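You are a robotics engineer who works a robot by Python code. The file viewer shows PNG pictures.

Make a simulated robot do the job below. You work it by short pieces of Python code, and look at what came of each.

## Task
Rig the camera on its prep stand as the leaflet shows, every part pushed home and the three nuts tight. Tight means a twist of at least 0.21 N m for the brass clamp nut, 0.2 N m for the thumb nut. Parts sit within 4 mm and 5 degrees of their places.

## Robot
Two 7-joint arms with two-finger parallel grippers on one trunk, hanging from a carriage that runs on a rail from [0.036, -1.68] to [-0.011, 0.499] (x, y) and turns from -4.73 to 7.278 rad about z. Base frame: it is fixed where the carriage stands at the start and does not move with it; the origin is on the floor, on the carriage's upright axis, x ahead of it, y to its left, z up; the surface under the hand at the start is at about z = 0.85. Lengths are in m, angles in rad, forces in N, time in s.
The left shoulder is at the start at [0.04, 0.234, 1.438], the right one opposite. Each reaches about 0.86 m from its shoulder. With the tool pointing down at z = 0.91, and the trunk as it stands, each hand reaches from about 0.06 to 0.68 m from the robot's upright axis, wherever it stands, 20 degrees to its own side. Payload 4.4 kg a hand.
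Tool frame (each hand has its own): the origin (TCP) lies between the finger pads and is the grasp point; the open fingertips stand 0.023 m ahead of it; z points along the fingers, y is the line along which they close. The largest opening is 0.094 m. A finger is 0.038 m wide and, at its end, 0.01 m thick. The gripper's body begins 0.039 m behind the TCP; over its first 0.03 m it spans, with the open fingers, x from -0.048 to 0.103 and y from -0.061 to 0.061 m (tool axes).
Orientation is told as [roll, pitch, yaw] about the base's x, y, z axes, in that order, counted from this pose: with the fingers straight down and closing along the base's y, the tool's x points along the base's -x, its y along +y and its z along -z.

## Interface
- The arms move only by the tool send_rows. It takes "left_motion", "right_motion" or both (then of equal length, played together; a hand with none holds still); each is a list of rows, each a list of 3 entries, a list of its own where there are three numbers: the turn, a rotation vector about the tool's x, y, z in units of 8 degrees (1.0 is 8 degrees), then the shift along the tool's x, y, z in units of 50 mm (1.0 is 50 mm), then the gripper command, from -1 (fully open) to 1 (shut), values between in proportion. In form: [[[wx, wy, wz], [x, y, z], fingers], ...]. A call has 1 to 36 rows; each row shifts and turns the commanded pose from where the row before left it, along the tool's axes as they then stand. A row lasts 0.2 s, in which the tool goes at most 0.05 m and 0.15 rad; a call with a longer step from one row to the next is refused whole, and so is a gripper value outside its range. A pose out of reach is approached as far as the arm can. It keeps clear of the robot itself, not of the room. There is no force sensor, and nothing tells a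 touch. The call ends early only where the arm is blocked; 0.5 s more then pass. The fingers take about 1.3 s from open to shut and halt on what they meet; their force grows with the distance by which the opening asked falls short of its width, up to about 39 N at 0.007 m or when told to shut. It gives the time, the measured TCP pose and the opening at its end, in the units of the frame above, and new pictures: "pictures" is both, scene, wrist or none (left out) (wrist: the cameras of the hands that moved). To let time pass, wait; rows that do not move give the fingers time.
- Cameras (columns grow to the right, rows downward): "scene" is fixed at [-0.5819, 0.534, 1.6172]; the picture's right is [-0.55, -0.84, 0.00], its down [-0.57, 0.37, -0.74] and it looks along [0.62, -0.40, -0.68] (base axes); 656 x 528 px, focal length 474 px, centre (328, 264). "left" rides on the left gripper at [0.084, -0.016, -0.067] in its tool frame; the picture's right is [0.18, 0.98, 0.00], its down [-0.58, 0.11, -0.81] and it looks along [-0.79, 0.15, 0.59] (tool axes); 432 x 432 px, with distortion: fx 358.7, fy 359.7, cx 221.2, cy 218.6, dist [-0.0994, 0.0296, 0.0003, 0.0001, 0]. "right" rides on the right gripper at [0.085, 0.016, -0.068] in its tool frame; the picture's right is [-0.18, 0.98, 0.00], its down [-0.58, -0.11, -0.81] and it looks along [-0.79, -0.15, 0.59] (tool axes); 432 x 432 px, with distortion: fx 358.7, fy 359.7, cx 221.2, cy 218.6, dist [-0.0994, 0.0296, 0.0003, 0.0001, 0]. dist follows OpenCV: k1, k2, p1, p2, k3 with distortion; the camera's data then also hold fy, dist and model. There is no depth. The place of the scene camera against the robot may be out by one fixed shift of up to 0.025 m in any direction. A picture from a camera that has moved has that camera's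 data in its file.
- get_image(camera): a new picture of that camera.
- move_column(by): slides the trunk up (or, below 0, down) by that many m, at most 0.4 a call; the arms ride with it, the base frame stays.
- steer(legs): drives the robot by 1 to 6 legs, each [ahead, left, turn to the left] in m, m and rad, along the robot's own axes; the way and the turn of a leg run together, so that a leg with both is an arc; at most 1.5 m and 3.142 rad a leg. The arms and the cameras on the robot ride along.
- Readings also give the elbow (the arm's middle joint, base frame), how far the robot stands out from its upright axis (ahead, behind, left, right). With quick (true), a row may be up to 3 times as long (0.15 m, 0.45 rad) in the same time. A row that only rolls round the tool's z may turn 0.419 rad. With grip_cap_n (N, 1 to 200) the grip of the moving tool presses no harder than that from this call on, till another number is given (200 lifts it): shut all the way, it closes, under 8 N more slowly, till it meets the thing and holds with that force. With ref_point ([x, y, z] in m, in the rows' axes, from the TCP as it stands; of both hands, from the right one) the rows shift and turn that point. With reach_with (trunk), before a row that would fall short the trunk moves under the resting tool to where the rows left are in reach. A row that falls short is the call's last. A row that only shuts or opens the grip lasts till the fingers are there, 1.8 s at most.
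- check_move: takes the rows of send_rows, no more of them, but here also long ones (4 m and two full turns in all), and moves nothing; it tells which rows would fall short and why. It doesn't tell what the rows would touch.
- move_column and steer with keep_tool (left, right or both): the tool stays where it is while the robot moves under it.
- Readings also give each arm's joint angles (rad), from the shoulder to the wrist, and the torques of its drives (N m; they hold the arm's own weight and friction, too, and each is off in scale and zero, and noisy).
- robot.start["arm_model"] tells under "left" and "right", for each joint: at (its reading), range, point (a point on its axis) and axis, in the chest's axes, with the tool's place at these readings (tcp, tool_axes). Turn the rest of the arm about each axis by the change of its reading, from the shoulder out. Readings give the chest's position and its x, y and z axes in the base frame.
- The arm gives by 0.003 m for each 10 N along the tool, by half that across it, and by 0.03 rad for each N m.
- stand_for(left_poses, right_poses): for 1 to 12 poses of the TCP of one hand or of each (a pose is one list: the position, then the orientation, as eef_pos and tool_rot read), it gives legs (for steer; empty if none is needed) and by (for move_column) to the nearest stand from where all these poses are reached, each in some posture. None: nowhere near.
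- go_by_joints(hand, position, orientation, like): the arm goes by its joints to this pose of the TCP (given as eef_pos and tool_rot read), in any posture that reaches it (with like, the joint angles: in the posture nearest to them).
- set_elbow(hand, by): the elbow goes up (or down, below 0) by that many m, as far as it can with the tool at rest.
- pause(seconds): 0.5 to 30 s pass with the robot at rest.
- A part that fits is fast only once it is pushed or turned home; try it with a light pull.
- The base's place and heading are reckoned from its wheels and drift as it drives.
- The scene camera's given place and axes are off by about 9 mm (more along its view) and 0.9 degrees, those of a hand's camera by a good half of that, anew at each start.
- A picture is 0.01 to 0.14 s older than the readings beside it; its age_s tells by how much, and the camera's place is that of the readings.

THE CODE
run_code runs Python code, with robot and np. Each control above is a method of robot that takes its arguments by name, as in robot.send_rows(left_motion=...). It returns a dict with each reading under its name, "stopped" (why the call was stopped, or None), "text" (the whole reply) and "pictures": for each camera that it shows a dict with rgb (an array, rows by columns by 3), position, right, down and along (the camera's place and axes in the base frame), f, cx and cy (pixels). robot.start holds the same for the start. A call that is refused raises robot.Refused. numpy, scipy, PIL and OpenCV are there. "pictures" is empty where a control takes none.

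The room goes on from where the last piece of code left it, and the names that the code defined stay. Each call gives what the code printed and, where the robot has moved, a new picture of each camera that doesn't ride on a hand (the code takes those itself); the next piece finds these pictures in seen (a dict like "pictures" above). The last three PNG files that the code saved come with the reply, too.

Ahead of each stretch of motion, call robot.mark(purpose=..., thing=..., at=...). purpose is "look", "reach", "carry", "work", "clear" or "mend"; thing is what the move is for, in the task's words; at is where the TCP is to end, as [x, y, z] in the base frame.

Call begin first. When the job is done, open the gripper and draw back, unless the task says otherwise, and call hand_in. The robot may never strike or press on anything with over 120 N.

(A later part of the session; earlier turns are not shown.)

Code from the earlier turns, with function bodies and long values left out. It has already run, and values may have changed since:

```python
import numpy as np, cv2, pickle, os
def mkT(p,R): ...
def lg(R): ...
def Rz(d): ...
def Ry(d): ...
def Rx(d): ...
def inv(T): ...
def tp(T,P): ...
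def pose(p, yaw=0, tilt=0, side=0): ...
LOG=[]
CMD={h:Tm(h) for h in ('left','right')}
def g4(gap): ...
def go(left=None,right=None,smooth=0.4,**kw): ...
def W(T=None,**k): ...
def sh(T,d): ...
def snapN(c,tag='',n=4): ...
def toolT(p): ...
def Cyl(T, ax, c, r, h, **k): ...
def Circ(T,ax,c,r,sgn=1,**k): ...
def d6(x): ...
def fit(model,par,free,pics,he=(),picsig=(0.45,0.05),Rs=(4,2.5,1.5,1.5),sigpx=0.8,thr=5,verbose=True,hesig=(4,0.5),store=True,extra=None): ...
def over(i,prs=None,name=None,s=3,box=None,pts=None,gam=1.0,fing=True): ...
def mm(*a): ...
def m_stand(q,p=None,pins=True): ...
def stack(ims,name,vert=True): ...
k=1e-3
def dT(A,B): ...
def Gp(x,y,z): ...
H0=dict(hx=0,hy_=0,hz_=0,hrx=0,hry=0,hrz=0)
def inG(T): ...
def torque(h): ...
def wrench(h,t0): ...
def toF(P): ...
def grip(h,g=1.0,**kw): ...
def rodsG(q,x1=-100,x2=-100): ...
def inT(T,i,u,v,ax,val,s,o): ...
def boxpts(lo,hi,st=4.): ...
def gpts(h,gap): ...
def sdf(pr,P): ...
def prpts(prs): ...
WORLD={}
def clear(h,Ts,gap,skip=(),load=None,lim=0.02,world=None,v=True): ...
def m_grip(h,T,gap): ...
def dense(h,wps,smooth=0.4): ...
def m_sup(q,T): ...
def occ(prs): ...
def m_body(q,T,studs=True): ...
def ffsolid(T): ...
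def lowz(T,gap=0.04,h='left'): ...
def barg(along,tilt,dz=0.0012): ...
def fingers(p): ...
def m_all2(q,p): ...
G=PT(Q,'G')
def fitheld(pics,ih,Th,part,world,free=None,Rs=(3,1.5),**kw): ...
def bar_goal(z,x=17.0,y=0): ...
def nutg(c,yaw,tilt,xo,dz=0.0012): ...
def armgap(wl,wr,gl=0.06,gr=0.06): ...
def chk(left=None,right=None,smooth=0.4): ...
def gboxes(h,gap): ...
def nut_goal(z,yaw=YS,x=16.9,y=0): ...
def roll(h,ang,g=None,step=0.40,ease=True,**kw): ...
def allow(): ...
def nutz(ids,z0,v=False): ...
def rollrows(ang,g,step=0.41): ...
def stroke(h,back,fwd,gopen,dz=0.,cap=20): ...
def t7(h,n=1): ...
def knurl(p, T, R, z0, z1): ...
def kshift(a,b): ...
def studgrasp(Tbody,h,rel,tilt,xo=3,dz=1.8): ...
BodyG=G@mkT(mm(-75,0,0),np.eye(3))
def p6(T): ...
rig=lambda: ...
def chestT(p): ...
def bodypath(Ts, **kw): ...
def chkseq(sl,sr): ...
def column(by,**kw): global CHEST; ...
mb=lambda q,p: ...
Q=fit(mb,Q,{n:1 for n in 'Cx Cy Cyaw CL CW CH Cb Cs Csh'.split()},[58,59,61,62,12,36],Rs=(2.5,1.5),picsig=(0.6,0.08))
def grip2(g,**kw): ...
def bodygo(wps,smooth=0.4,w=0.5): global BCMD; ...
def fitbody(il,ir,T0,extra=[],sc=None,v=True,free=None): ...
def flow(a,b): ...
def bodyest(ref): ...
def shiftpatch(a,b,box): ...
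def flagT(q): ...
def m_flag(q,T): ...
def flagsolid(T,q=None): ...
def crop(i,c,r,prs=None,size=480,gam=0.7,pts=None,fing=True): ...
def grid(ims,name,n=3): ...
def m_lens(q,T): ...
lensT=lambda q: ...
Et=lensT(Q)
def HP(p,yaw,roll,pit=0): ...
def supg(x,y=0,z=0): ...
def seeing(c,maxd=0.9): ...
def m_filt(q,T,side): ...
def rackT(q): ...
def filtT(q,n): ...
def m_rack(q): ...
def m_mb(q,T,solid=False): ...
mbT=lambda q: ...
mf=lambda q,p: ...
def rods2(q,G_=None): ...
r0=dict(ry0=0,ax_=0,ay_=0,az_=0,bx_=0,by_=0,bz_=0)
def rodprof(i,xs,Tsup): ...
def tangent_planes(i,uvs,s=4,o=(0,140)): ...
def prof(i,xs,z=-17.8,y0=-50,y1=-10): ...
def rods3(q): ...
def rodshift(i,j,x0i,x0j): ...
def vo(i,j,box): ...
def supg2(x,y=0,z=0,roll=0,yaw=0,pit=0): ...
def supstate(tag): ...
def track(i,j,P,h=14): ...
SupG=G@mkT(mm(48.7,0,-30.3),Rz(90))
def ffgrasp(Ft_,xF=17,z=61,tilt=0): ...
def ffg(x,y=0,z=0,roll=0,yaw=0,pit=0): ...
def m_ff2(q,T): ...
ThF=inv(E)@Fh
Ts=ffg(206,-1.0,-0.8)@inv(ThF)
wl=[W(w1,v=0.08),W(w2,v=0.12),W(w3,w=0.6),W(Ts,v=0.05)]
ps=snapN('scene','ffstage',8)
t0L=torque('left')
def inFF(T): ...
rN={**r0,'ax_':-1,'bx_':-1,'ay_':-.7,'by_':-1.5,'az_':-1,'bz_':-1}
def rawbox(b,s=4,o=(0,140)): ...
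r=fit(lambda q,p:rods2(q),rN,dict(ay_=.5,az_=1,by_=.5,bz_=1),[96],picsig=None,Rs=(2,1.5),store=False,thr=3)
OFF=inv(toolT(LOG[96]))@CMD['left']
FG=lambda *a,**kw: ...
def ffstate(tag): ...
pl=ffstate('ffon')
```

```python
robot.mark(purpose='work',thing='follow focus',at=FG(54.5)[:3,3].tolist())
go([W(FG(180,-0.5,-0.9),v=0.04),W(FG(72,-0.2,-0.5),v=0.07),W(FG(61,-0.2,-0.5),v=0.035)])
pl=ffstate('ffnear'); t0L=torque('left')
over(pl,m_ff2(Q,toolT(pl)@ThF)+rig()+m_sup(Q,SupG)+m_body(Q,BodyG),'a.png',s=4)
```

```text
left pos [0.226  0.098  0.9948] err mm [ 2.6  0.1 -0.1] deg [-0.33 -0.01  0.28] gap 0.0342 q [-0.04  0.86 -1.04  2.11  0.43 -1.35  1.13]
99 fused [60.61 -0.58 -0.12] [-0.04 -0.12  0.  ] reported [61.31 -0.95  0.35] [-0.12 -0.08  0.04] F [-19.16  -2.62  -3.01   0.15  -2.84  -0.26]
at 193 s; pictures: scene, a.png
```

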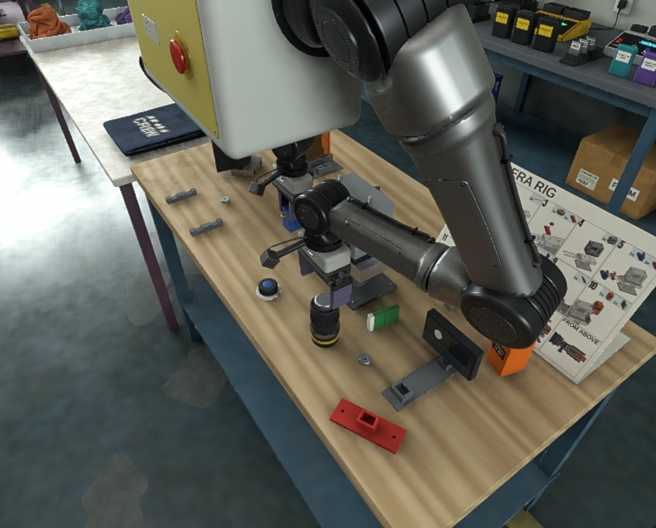

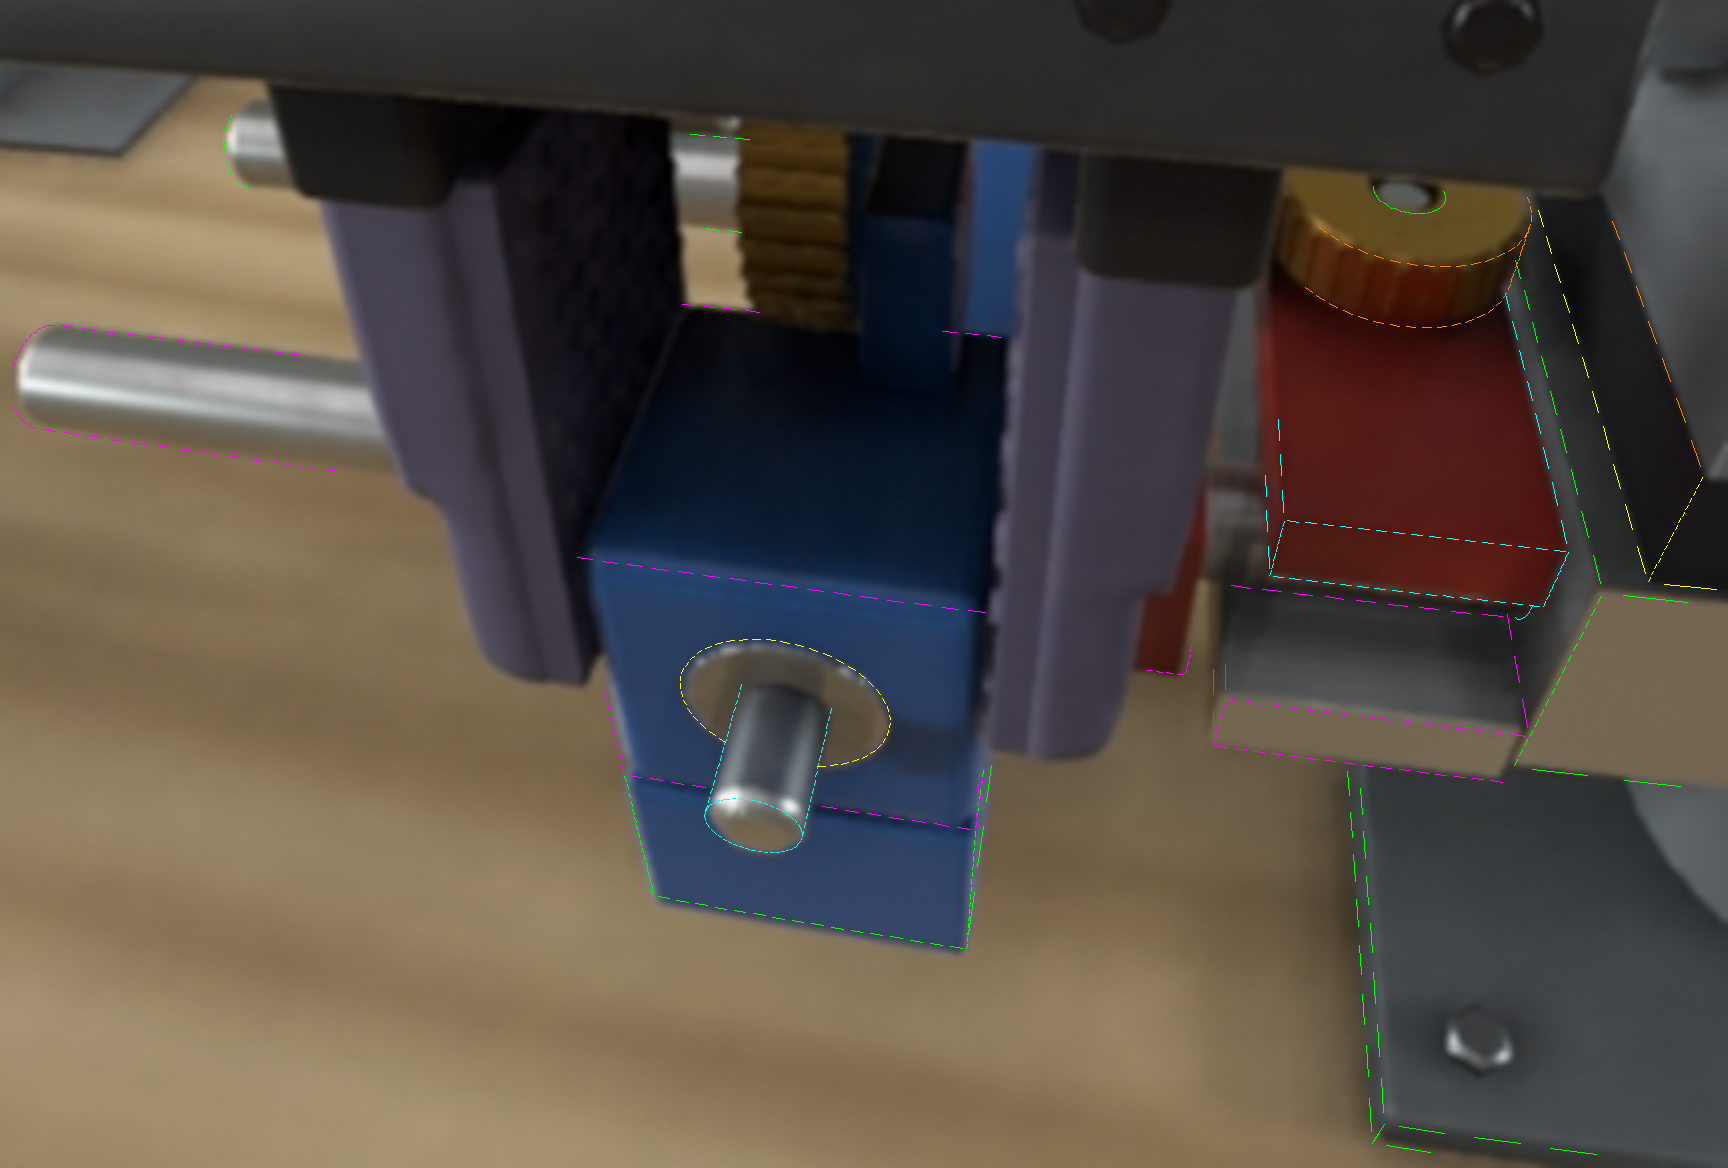

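```python
go([W(FG(50.5,-0.2,-0.5),v=0.012)])
pl=ffstate('ffhome')
SupG=G@mkT(mm(44.5,0,-30.3),Rz(90))
over(pl,m_ff2(Q,toolT(pl)@ThF)+rig()+m_sup(Q,SupG)+m_body(Q,BodyG),'a.png',s=4)
```

```text
left pos [0.2203 0.0983 0.9942] err mm [ 7.4  0.6 -0.7] deg [-0.37 -0.75  0.34] gap 0.0342 q [-0.03  0.84 -1.04  2.11  0.42 -1.38  1.14]
100 fused [55.39 -0.43 -0.46] [-0.09 -0.8   0.14] reported [56.36 -0.6  -0.4 ] [-0.17 -0.82  0.11] F [-8.47 -1.03 -1.42  0.33 -0.66 -0.12]
at 195 s; pictures: scene, a.png
```

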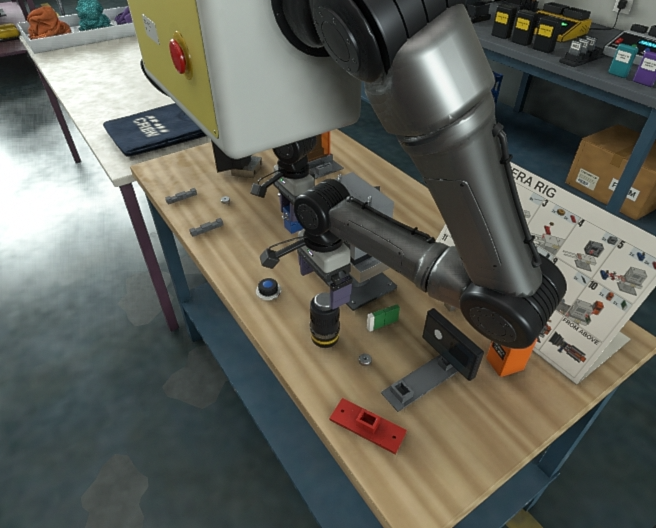

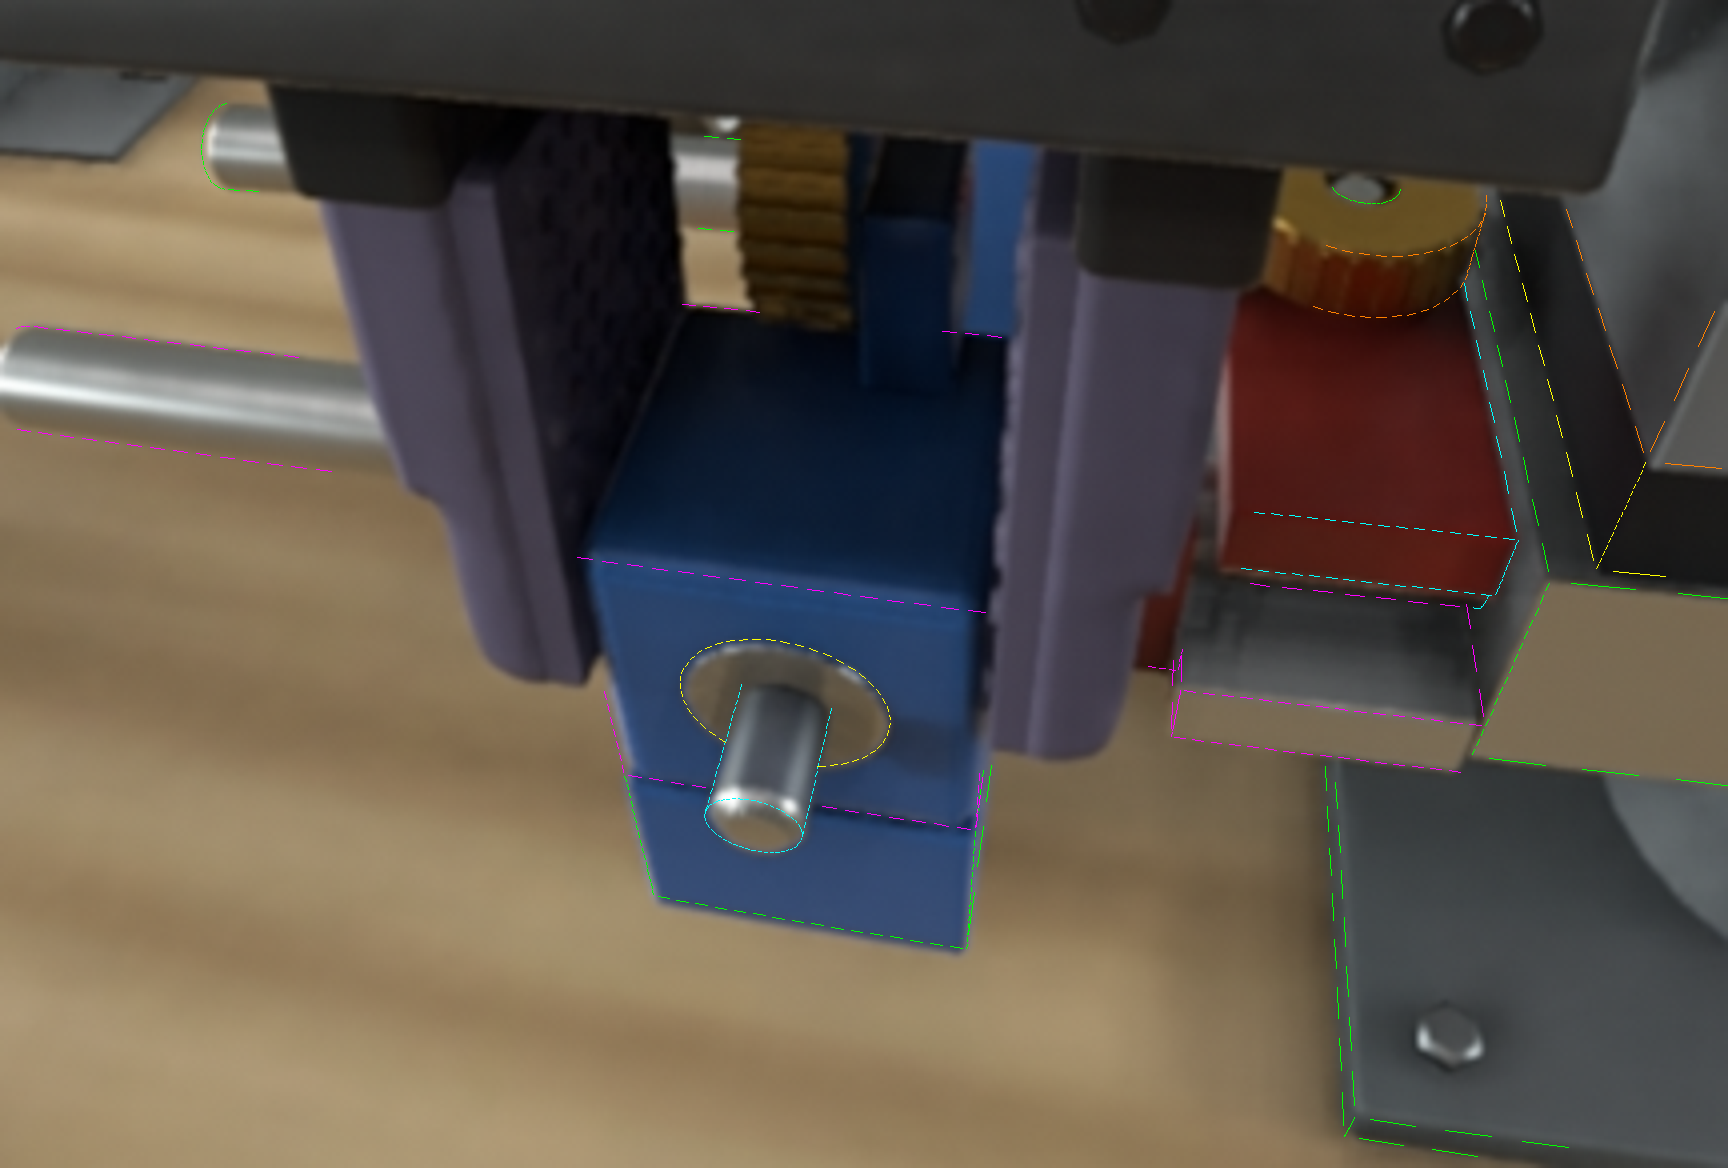

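```python
fit(lambda q,p:rig()+m_body(Q,BodyG)+occ(m_ff2(Q,p['Tt']@ThF)[:2])+occ(m_sup(Q,SupG)[:3]),{'d':0},{'d':1},[99,100],picsig=(1.0,0.08),Rs=(3,2,1.5),store=True,thr=4)
print(inFF(toolT(LOG[99])),inFF(toolT(LOG[100])))
def mh(q,p): return m_ff2(q,p['Tt']@ThF@d6([q['hx'],q['hy_'],q['hz_'],0,0,0]))
qq=fit(mh,{**Q,**H0},dict(hx=1,hy_=1,hz_=.3,FW=.5,Fpz=.5,Fpl=1,Fwr=.5,FbH=.5),[96,99,100],picsig=None,Rs=(2.5,1.5),store=False,thr=4)
c=[0.137,0.220,0.86]; print(seeing(c))
grid([crop(i,c,0.045,None,size=640,gam=0.55) for i in [81,0]+[i for i,d in sorted(seeing(c),key=lambda a:a[1])[:4]]],'a.png')
```

```text
d=0.00(1.00)
 pic 99 n 345 med 0.3 dpose mm [-0.15  0.94  0.44] deg [-0.01 -0.04  0.03]
 pic 100 n 307 med 0.29 dpose mm [-0.23  0.43  0.33] deg [-0.    0.02  0.08]
(array([60.55,  0.34,  0.32]), array([-0.06, -0.16,  0.03])) (array([55.23, -0.02, -0.12]), array([-0.09, -0.78,  0.21]))
hx=0.13(0.16) hy_=-0.36(0.10) hz_=-0.04(0.27) FW=33.31(0.11) Fpz=41.42(0.11) Fpl=12.33(0.09) Fwr=9.08(0.06) FbH=57.15(0.17)
 pic 96 n 214 med 0.25 dpose mm [0. 0. 0.] deg [0. 0. 0.]
 pic 99 n 211 med 0.23 dpose mm [0. 0. 0.] deg [0. 0. 0.]
 pic 100 n 212 med 0.22 dpose mm [0. 0. 0.] deg [0. 0. 0.]
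[(5, 0.36), (7, 0.29), (22, 0.37), (27, 0.36), (30, 0.36), (32, 0.36), (34, 0.36), (36, 0.42), (40, 0.35), (41, 0.42), (42, 0.34), (43, 0.34), (44, 0.41), (45, 0.35), (46, 0.41), (47, 0.34), (48, 0.35), (49, 0.34), (51, 0.35), (52, 0.35), (53, 0.35), (54, 0.35), (55, 0.34), (56, 0.45), (57, 0.41), (58, 0.56), (70, 0.45), (73, 0.43), (76, 0.44)]
at 195 s; pictures: a.png
```

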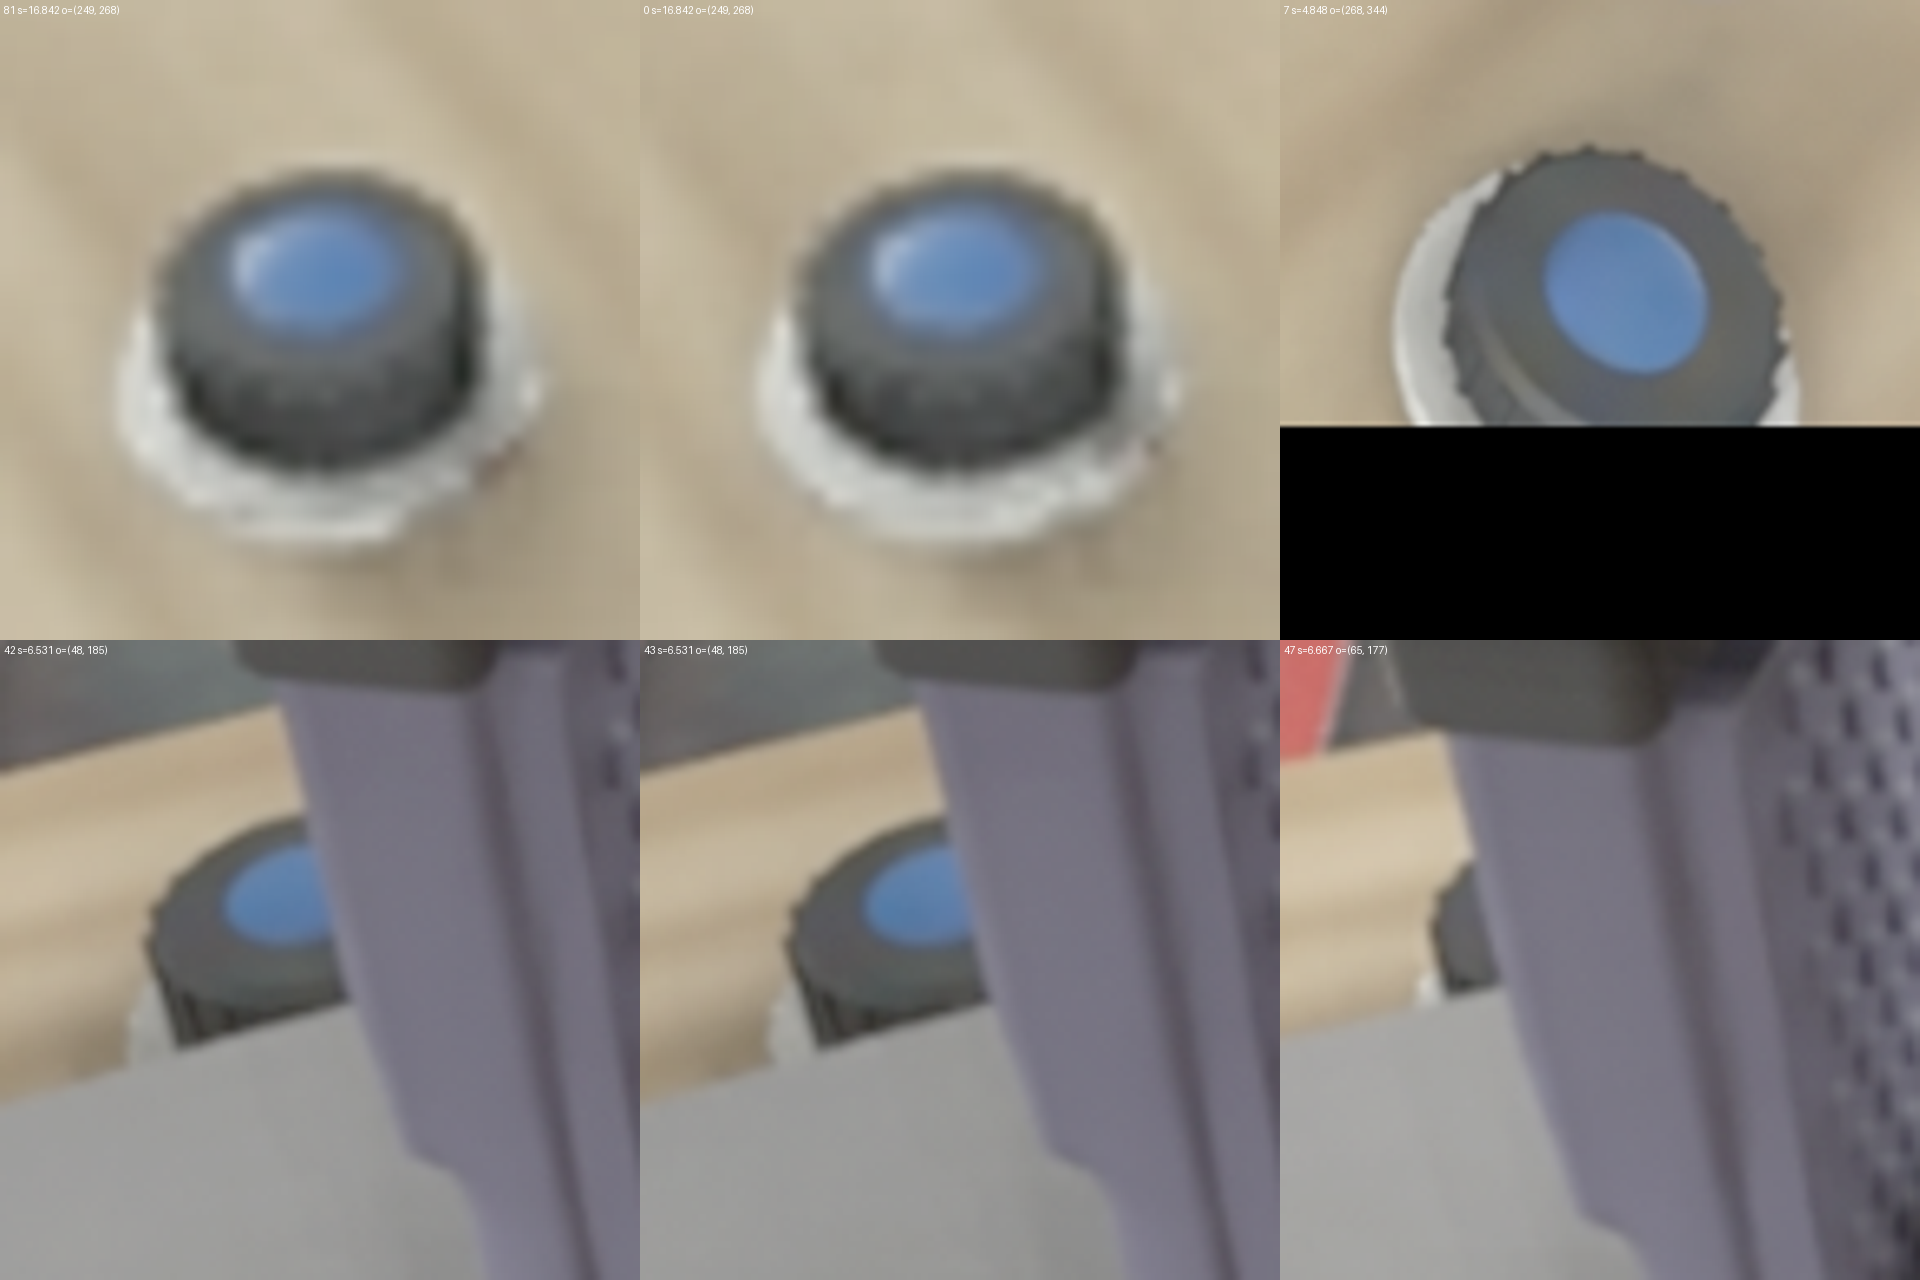

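```python
Q.update(FW=33.4,Fpz=41.5,Fpl=12.3,Fwr=9.1)
ThF=ThF@d6([0.1,-0.36,0,0,0,0]); Ff=toolT(LOG[100])@ThF; print('pin root in rig',tp(inv(G)@Ff,mm(0,-Q['FW']/2,Q['Fpz']))*1e3, 'ff',inG(Ff))
def m_knob(q,T):
    z=mm(0,0,0); return [Cyl(T,'z',z,q['oR']*k,(q['od']*k,q['oH']*k)),Cyl(T,'z',z,q['oD']*k,(q['o0']*k,q['od']*k)),Circ(T,'z',mm(0,0,q['oH']+0.5),q['ob']*k)]
knT=lambda q:mkT(mm(q['ox'],q['oy'],Q['tz']),np.eye(3))
q0=dict(ox=139,oy=220,oR=22,oH=24,oD=29,od=4,o0=0,ob=11.5)
ids=[7,81,27,36,57,42,58,56,5,70]
qo=fit(lambda q,p:m_knob(q,knT(q))+occ(m_stand(Q)),q0,dict(ox=3,oy=3,oR=2,oH=3,oD=2,od=2,ob=2),[7,81,27,57,42,58],picsig=None,Rs=(5,3,2,1.5),store=False)
grid([crop(i,c,0.045,m_knob(qo,knT(qo)),size=480,gam=0.55) for i in ids[:8]],'a.png',4)
for yw,rl in((0,'camx-'),(180,'camx+')):
    R=Rx(-90)@pose([0,0,0],yw)[:3,:3]; print(rl,np.round(R,1).tolist())
    print(robot.stand_for(left_poses=[p6(mkT(Gp(72.5,y,11.5),Rz(1.24)@R)) for y in(110,140)])['text'][:200])
```

```text
pin root in rig [71.4673 82.9837 11.3766] ff (array([ 88.73,  82.98, -29.89]), array([  0.54,  -0.68, -89.79]))
ox=137.74(0.10) oy=220.24(0.09) oR=21.65(0.13) oH=23.37(0.16) oD=28.72(0.11) od=5.20(0.21) ob=11.00(0.11)
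 pic 7 n 141 med 0.47 dpose mm [0. 0. 0.] deg [0. 0. 0.]
 pic 81 n 242 med 0.38 dpose mm [0. 0. 0.] deg [0. 0. 0.]
 pic 27 n 107 med 0.34 dpose mm [0. 0. 0.] deg [0. 0. 0.]
 pic 57 n 222 med 0.32 dpose mm [0. 0. 0.] deg [0. 0. 0.]
 pic 42 n 48 med 0.85 dpose mm [0. 0. 0.] deg [0. 0. 0.]
 pic 58 n 219 med 0.35 dpose mm [0. 0. 0.] deg [0. 0. 0.]
camx- [[-1.0, 0.0, 0.0], [0.0, 0.0, -1.0], [0.0, -1.0, -0.0]]
legs: []
by: 0.0
camx+ [[1.0, -0.0, 0.0], [-0.0, -0.0, -1.0], [0.0, 1.0, -0.0]]
legs: []
by: 0.0
at 195 s; pictures: scene, a.png
```

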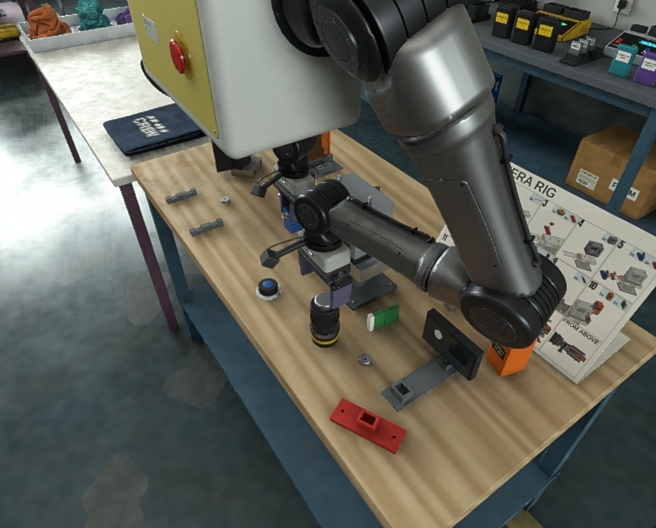

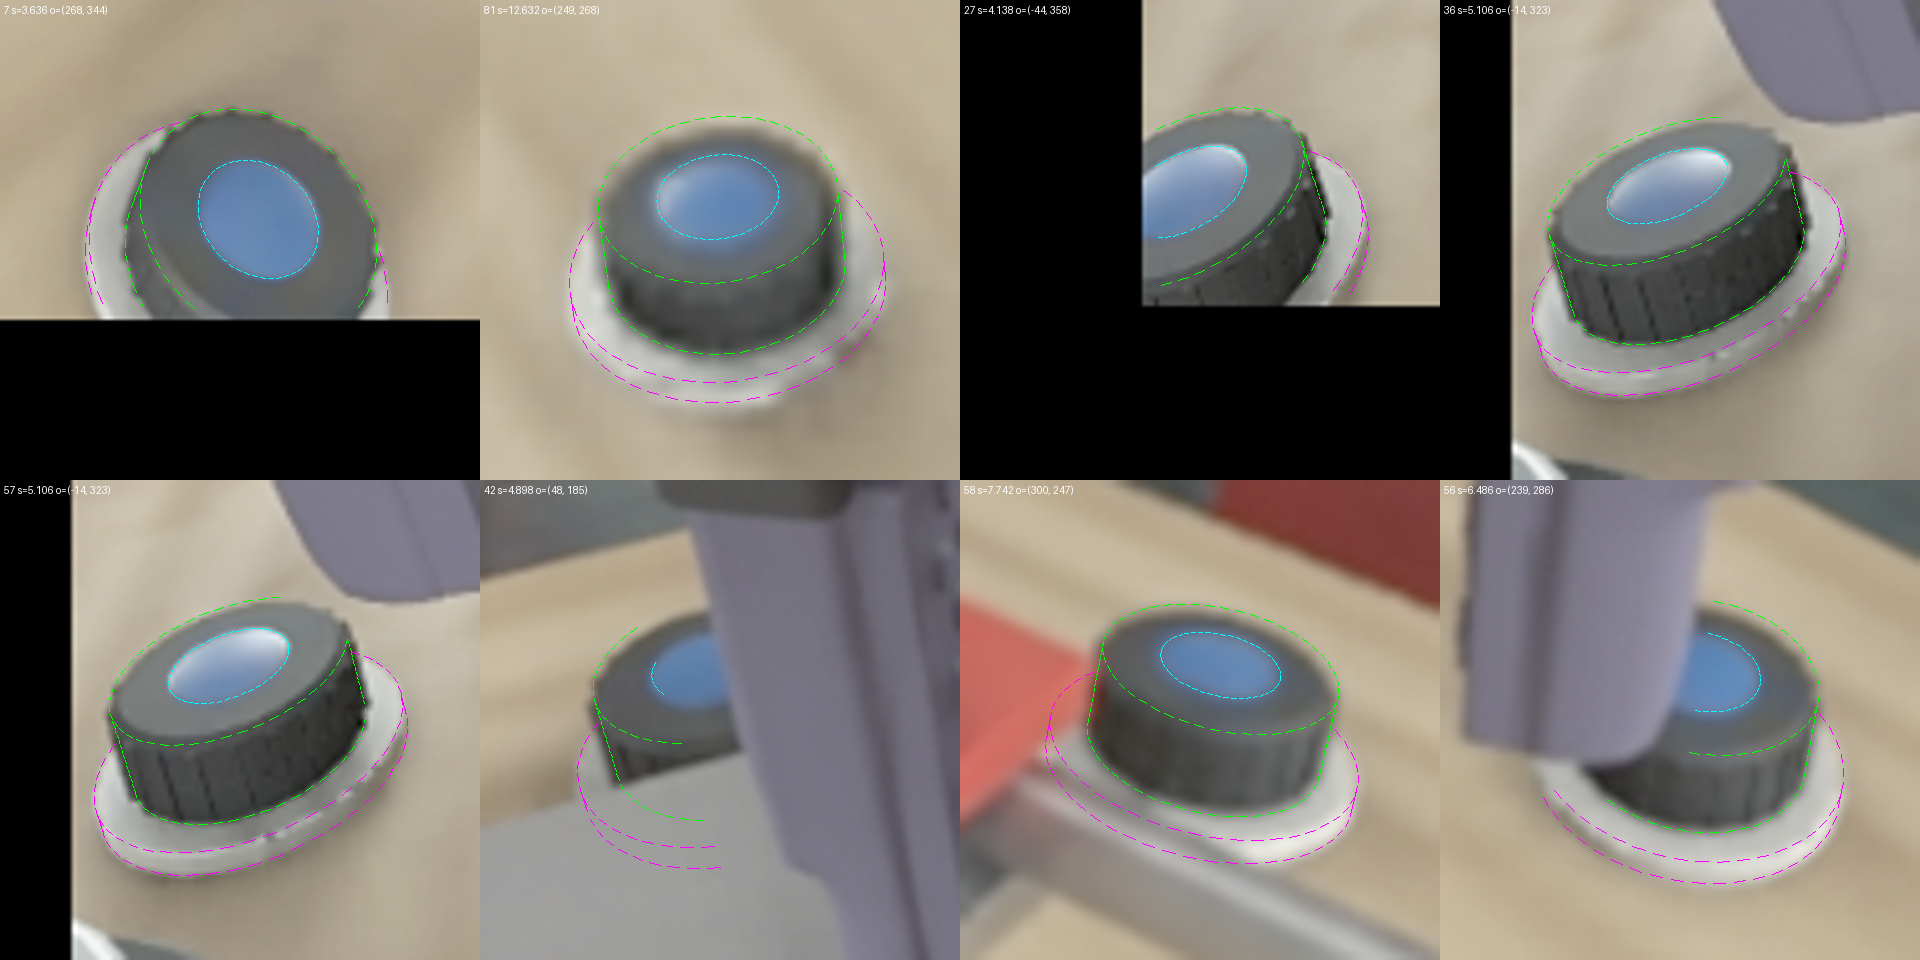

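```python
Q.update(qo); Kt=knT(Q); WORLD['knob']=m_knob(Q,Kt)[:2]
FfG=G@mkT(mm(88.5,83,-30.0),Rz(-90)); WORLD['ff']=ffsolid(FfG); WORLD['sup']=m_sup(Q,SupG)[:3]
Tg=pose(Kt[:3,3]+mm(-0.5,-0.4,30.8),180); Tpre=sh(Tg,[0,0,0.035])
Trel=FG(55,-0.2,-0.5)
Tsave=CMD['left'].copy(); CMD['left']=Trel
wl=[W(sh(Trel,[0.004,0.012,0.035]),v=0.12),W(pose([0.20,0.17,1.025],-125),g=g4(0.064)),W(pose([0.145,0.215,0.96],-172)),W(Tpre,v=0.12)]
clear('left',dense('left',wl),0.056,lim=0.025); armgap(wl,None,0.06,0.094)
CMD['left']=Tsave
Rk=Rz(1.24)@Rx(-90)@Tg[:3,:3]
chk([W(Trel)]+wl+[W(Tg),W(sh(Tg,[0,0,0.04])),W(mkT(Gp(71.5,150,11.5),Rk)),W(mkT(Gp(71.5,112,11.5),Rk))])
```

```text
clear: tip+/ff 9.6, body/body 10.5, rail/body 11.1, tip-/ff 11.7, rail/ff 13.9, fin+/ff 14.9, tip-/bar 16.8, fin-/ff 17.2, xbox/ff 20.0
hands apart mm [100, 100, 100, 100, 100, 100, 100, 100, 100, 100, 96.9, 91.9, 89.9, 86.2, 81.5, 78.4, 77.0]
31 rows: every row is in reach
at 195 s; pictures: scene
```

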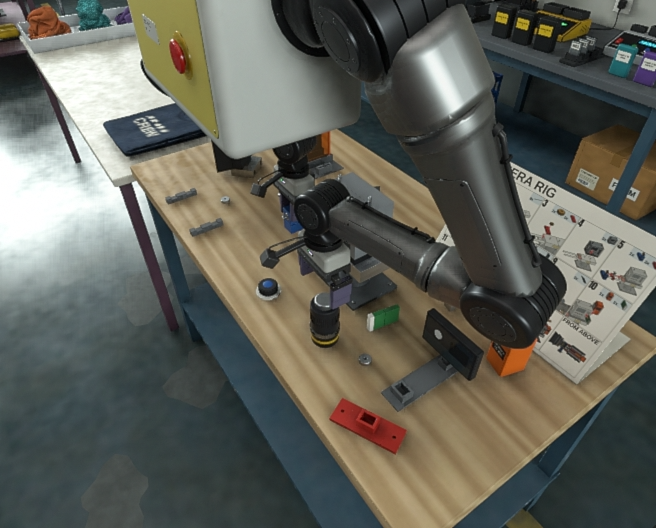

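```python
robot.mark(purpose='clear',thing='follow focus',at=Trel[:3,3].tolist())
go([W(Trel,t=0.3)],quiet=True); grip('left',g4(0.056))
pf=snapN('left','ffrel')
robot.mark(purpose='reach',thing='focus knob',at=Tpre[:3,3].tolist())
go(wl)
pl=snapN('left','knobpre'); print(pf['id'],pl['id'],dT(toolT(pl),CMD['left']))
over(pf,m_ff2(Q,FfG)+rig()+m_sup(Q,SupG)+m_body(Q,BodyG),'a.png',s=4)
over(pl,m_knob(Q,Kt)+m_lens(Q,Et),'b.png',s=4)
```

```text
left gap 0.0557
left pos [0.14   0.221  0.9136] err mm [ 2.8  1.2 -2. ] deg [-0.46 -0.29  0.09] gap 0.0637 q [ 0.1   0.66 -1.65  1.89  0.05 -1.23  0.05]
101 102 (array([ 2.54,  0.67, -1.78]), array([-0.44, -0.23,  0.11]))
at 201 s; pictures: scene, a.png, b.png
```

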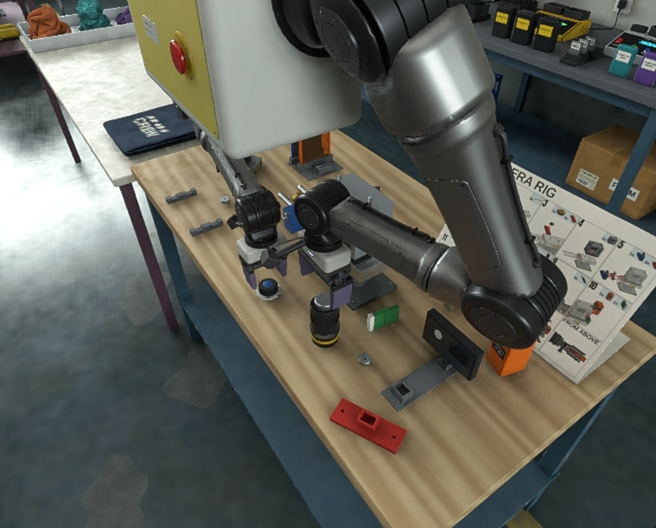

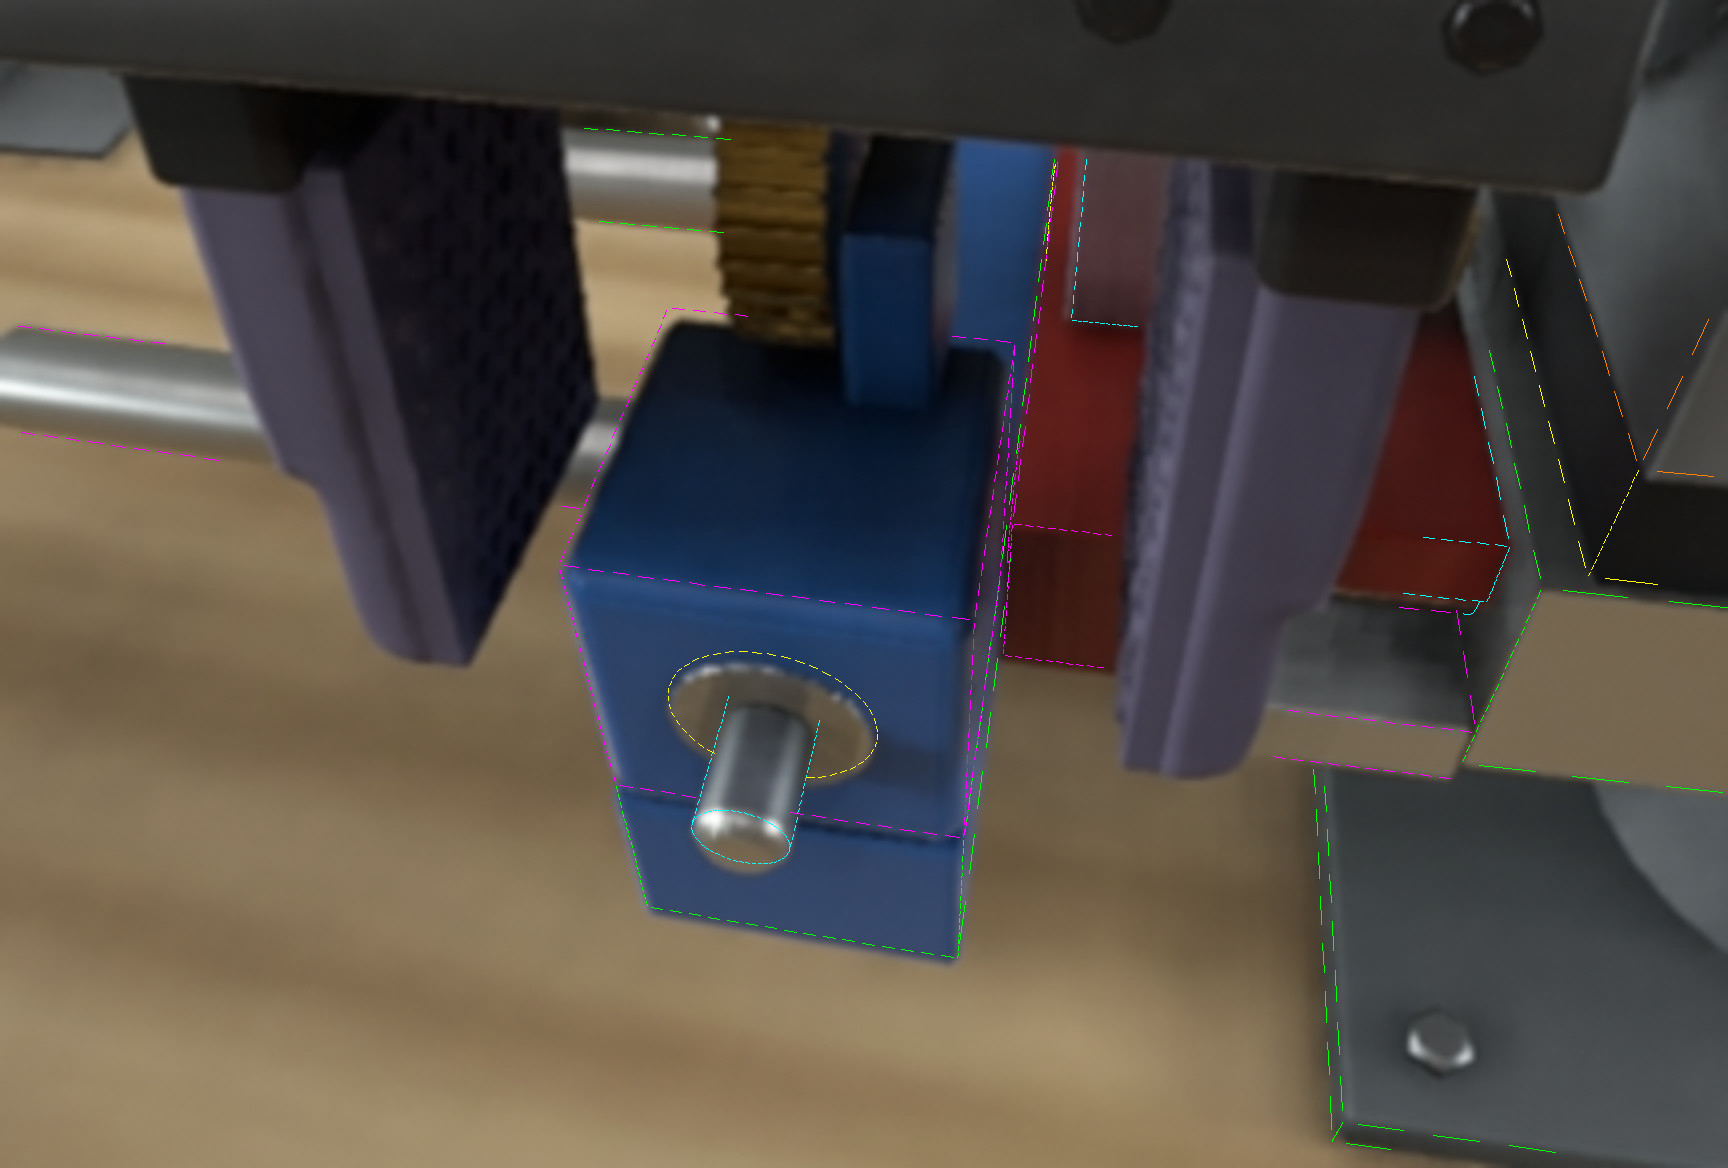

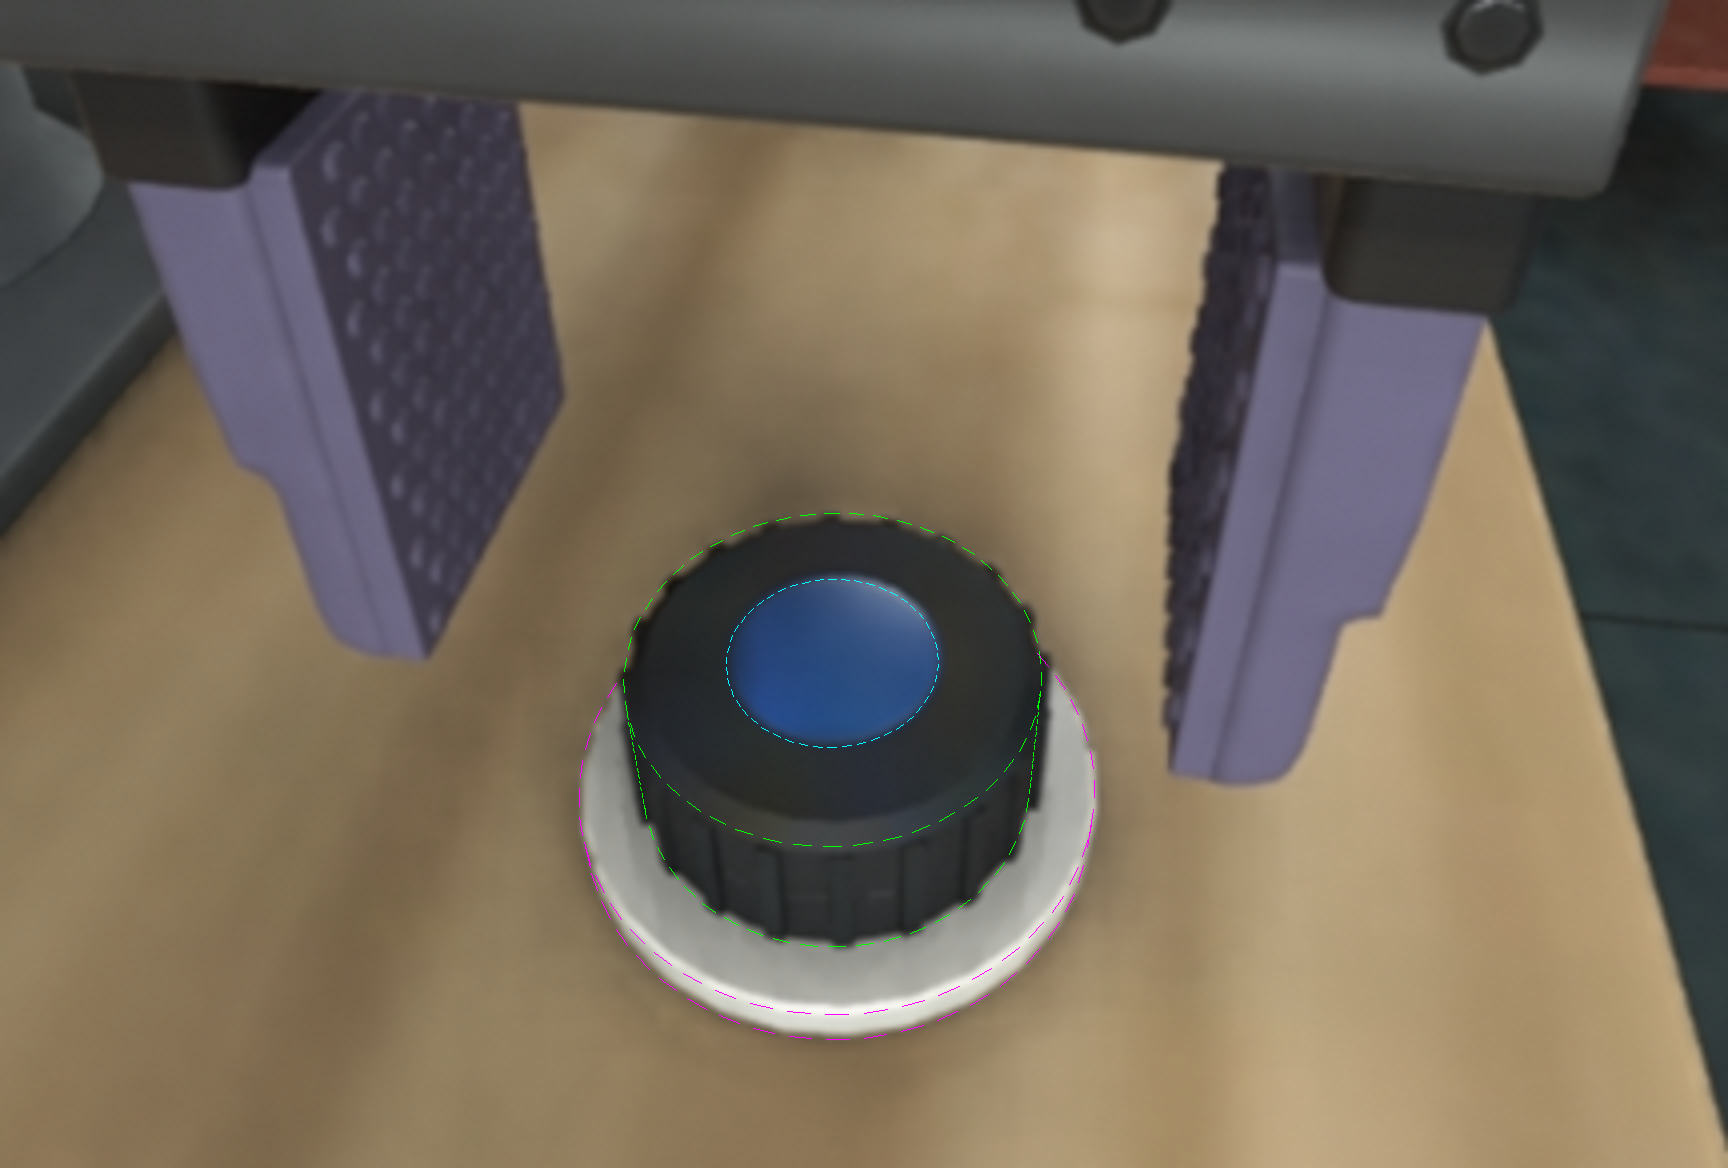

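```python
def ffP(q): return G@mkT(mm(q['fx'],q['fy'],-17.8+q['fz']),Rx(q['frol'])@Rz(q['fyaw'])@Ry(q['fpit']))@mkT(mm(Q['FW']/2,83,-12.3),Rz(-90))
fq=dict(fx=71.7,fy=0,fz=-0.3,frol=0,fyaw=0,fpit=0)
fq=fit(lambda q,p:m_ff2(Q,ffP(q))+rig()+m_body(Q,BodyG)+occ(m_sup(Q,SupG)[:3]),fq,dict(fx=1,fy=.4,fz=.3,frol=.6,fyaw=.4,fpit=.4),[101],picsig=(1.0,0.08),Rs=(4,2.5,1.5),store=True,thr=4)
FfG=ffP(fq); print('pin root',tp(inv(G)@FfG,mm(0,-Q['FW']/2,Q['Fpz']))*1e3,'tip',tp(inv(G)@FfG,mm(-12.3,-Q['FW']/2,Q['Fpz']))*1e3)
q=fit(lambda q,p:m_knob(q,knT(q)),Q,dict(ox=2,oy=2,oR=.5,oH=.5,oD=.5,od=.5,ob=.5),[102],picsig=None,Rs=(2.5,1.5),store=False)
Q.update(q); Kt=knT(Q)
OFF=inv(toolT(LOG[102]))@CMD['left']
Tg=pose(Kt[:3,3]+mm(0,0,30.5),180)
robot.mark(purpose='reach',thing='focus knob',at=Tg[:3,3].tolist())
Tc=Tg@OFF; Tc[:3,3]=Tg[:3,3]+0.7*(Tc[:3,3]-Tg[:3,3]); Tc[2,3]=Tg[2,3]+0.0008
go([W(Tc,v=0.07)]); grip('left',1.0)
pl=snapN('left','knobgrip'); print(pl['id'],dT(toolT(pl),Tg))
q2=fit(lambda q,p:m_knob(q,knT(q)),Q,dict(ox=2,oy=2),[pl['id']],picsig=None,Rs=(3,2,1.5),store=False)
over(pl,m_knob(q2,knT(q2)),'a.png',s=4)
```

```text
fx=72.28(0.19) fy=0.04(0.24) fz=-0.53(0.26) frol=-0.43(0.18) fyaw=-0.04(0.11) fpit=0.19(0.15)
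 pic 101 n 498 med 0.32 dpose mm [0.31 0.63 0.75] deg [-0.    0.04  0.09]
pin root [72.4441 83.2604 10.2415] tip [72.4536 95.5601 10.1489]
ox=137.11(0.18) oy=220.34(0.07) oR=21.43(0.11) oH=23.26(0.24) oD=28.84(0.11) od=4.35(0.29) ob=11.00(0.07)
 pic 102 n 180 med 0.22 dpose mm [0. 0. 0.] deg [0. 0. 0.]
left pos [0.139  0.2188 0.88  ] err mm [ 3.7 -1.1 -1.1] deg [-0.1  -0.23  0.26] gap 0.0637 q [ 0.1   0.62 -1.64  1.76  0.06 -1.13  0.04]
left gap 0.0425
103 (array([ 1.62, -1.25, -0.88]), array([ 0.3 , -0.01, -0.31]))
ox=136.82(0.07) oy=219.05(0.09)
 pic 103 n 108 med 0.52 dpose mm [0. 0. 0.] deg [0. 0. 0.]
at 204 s; pictures: scene, a.png
```

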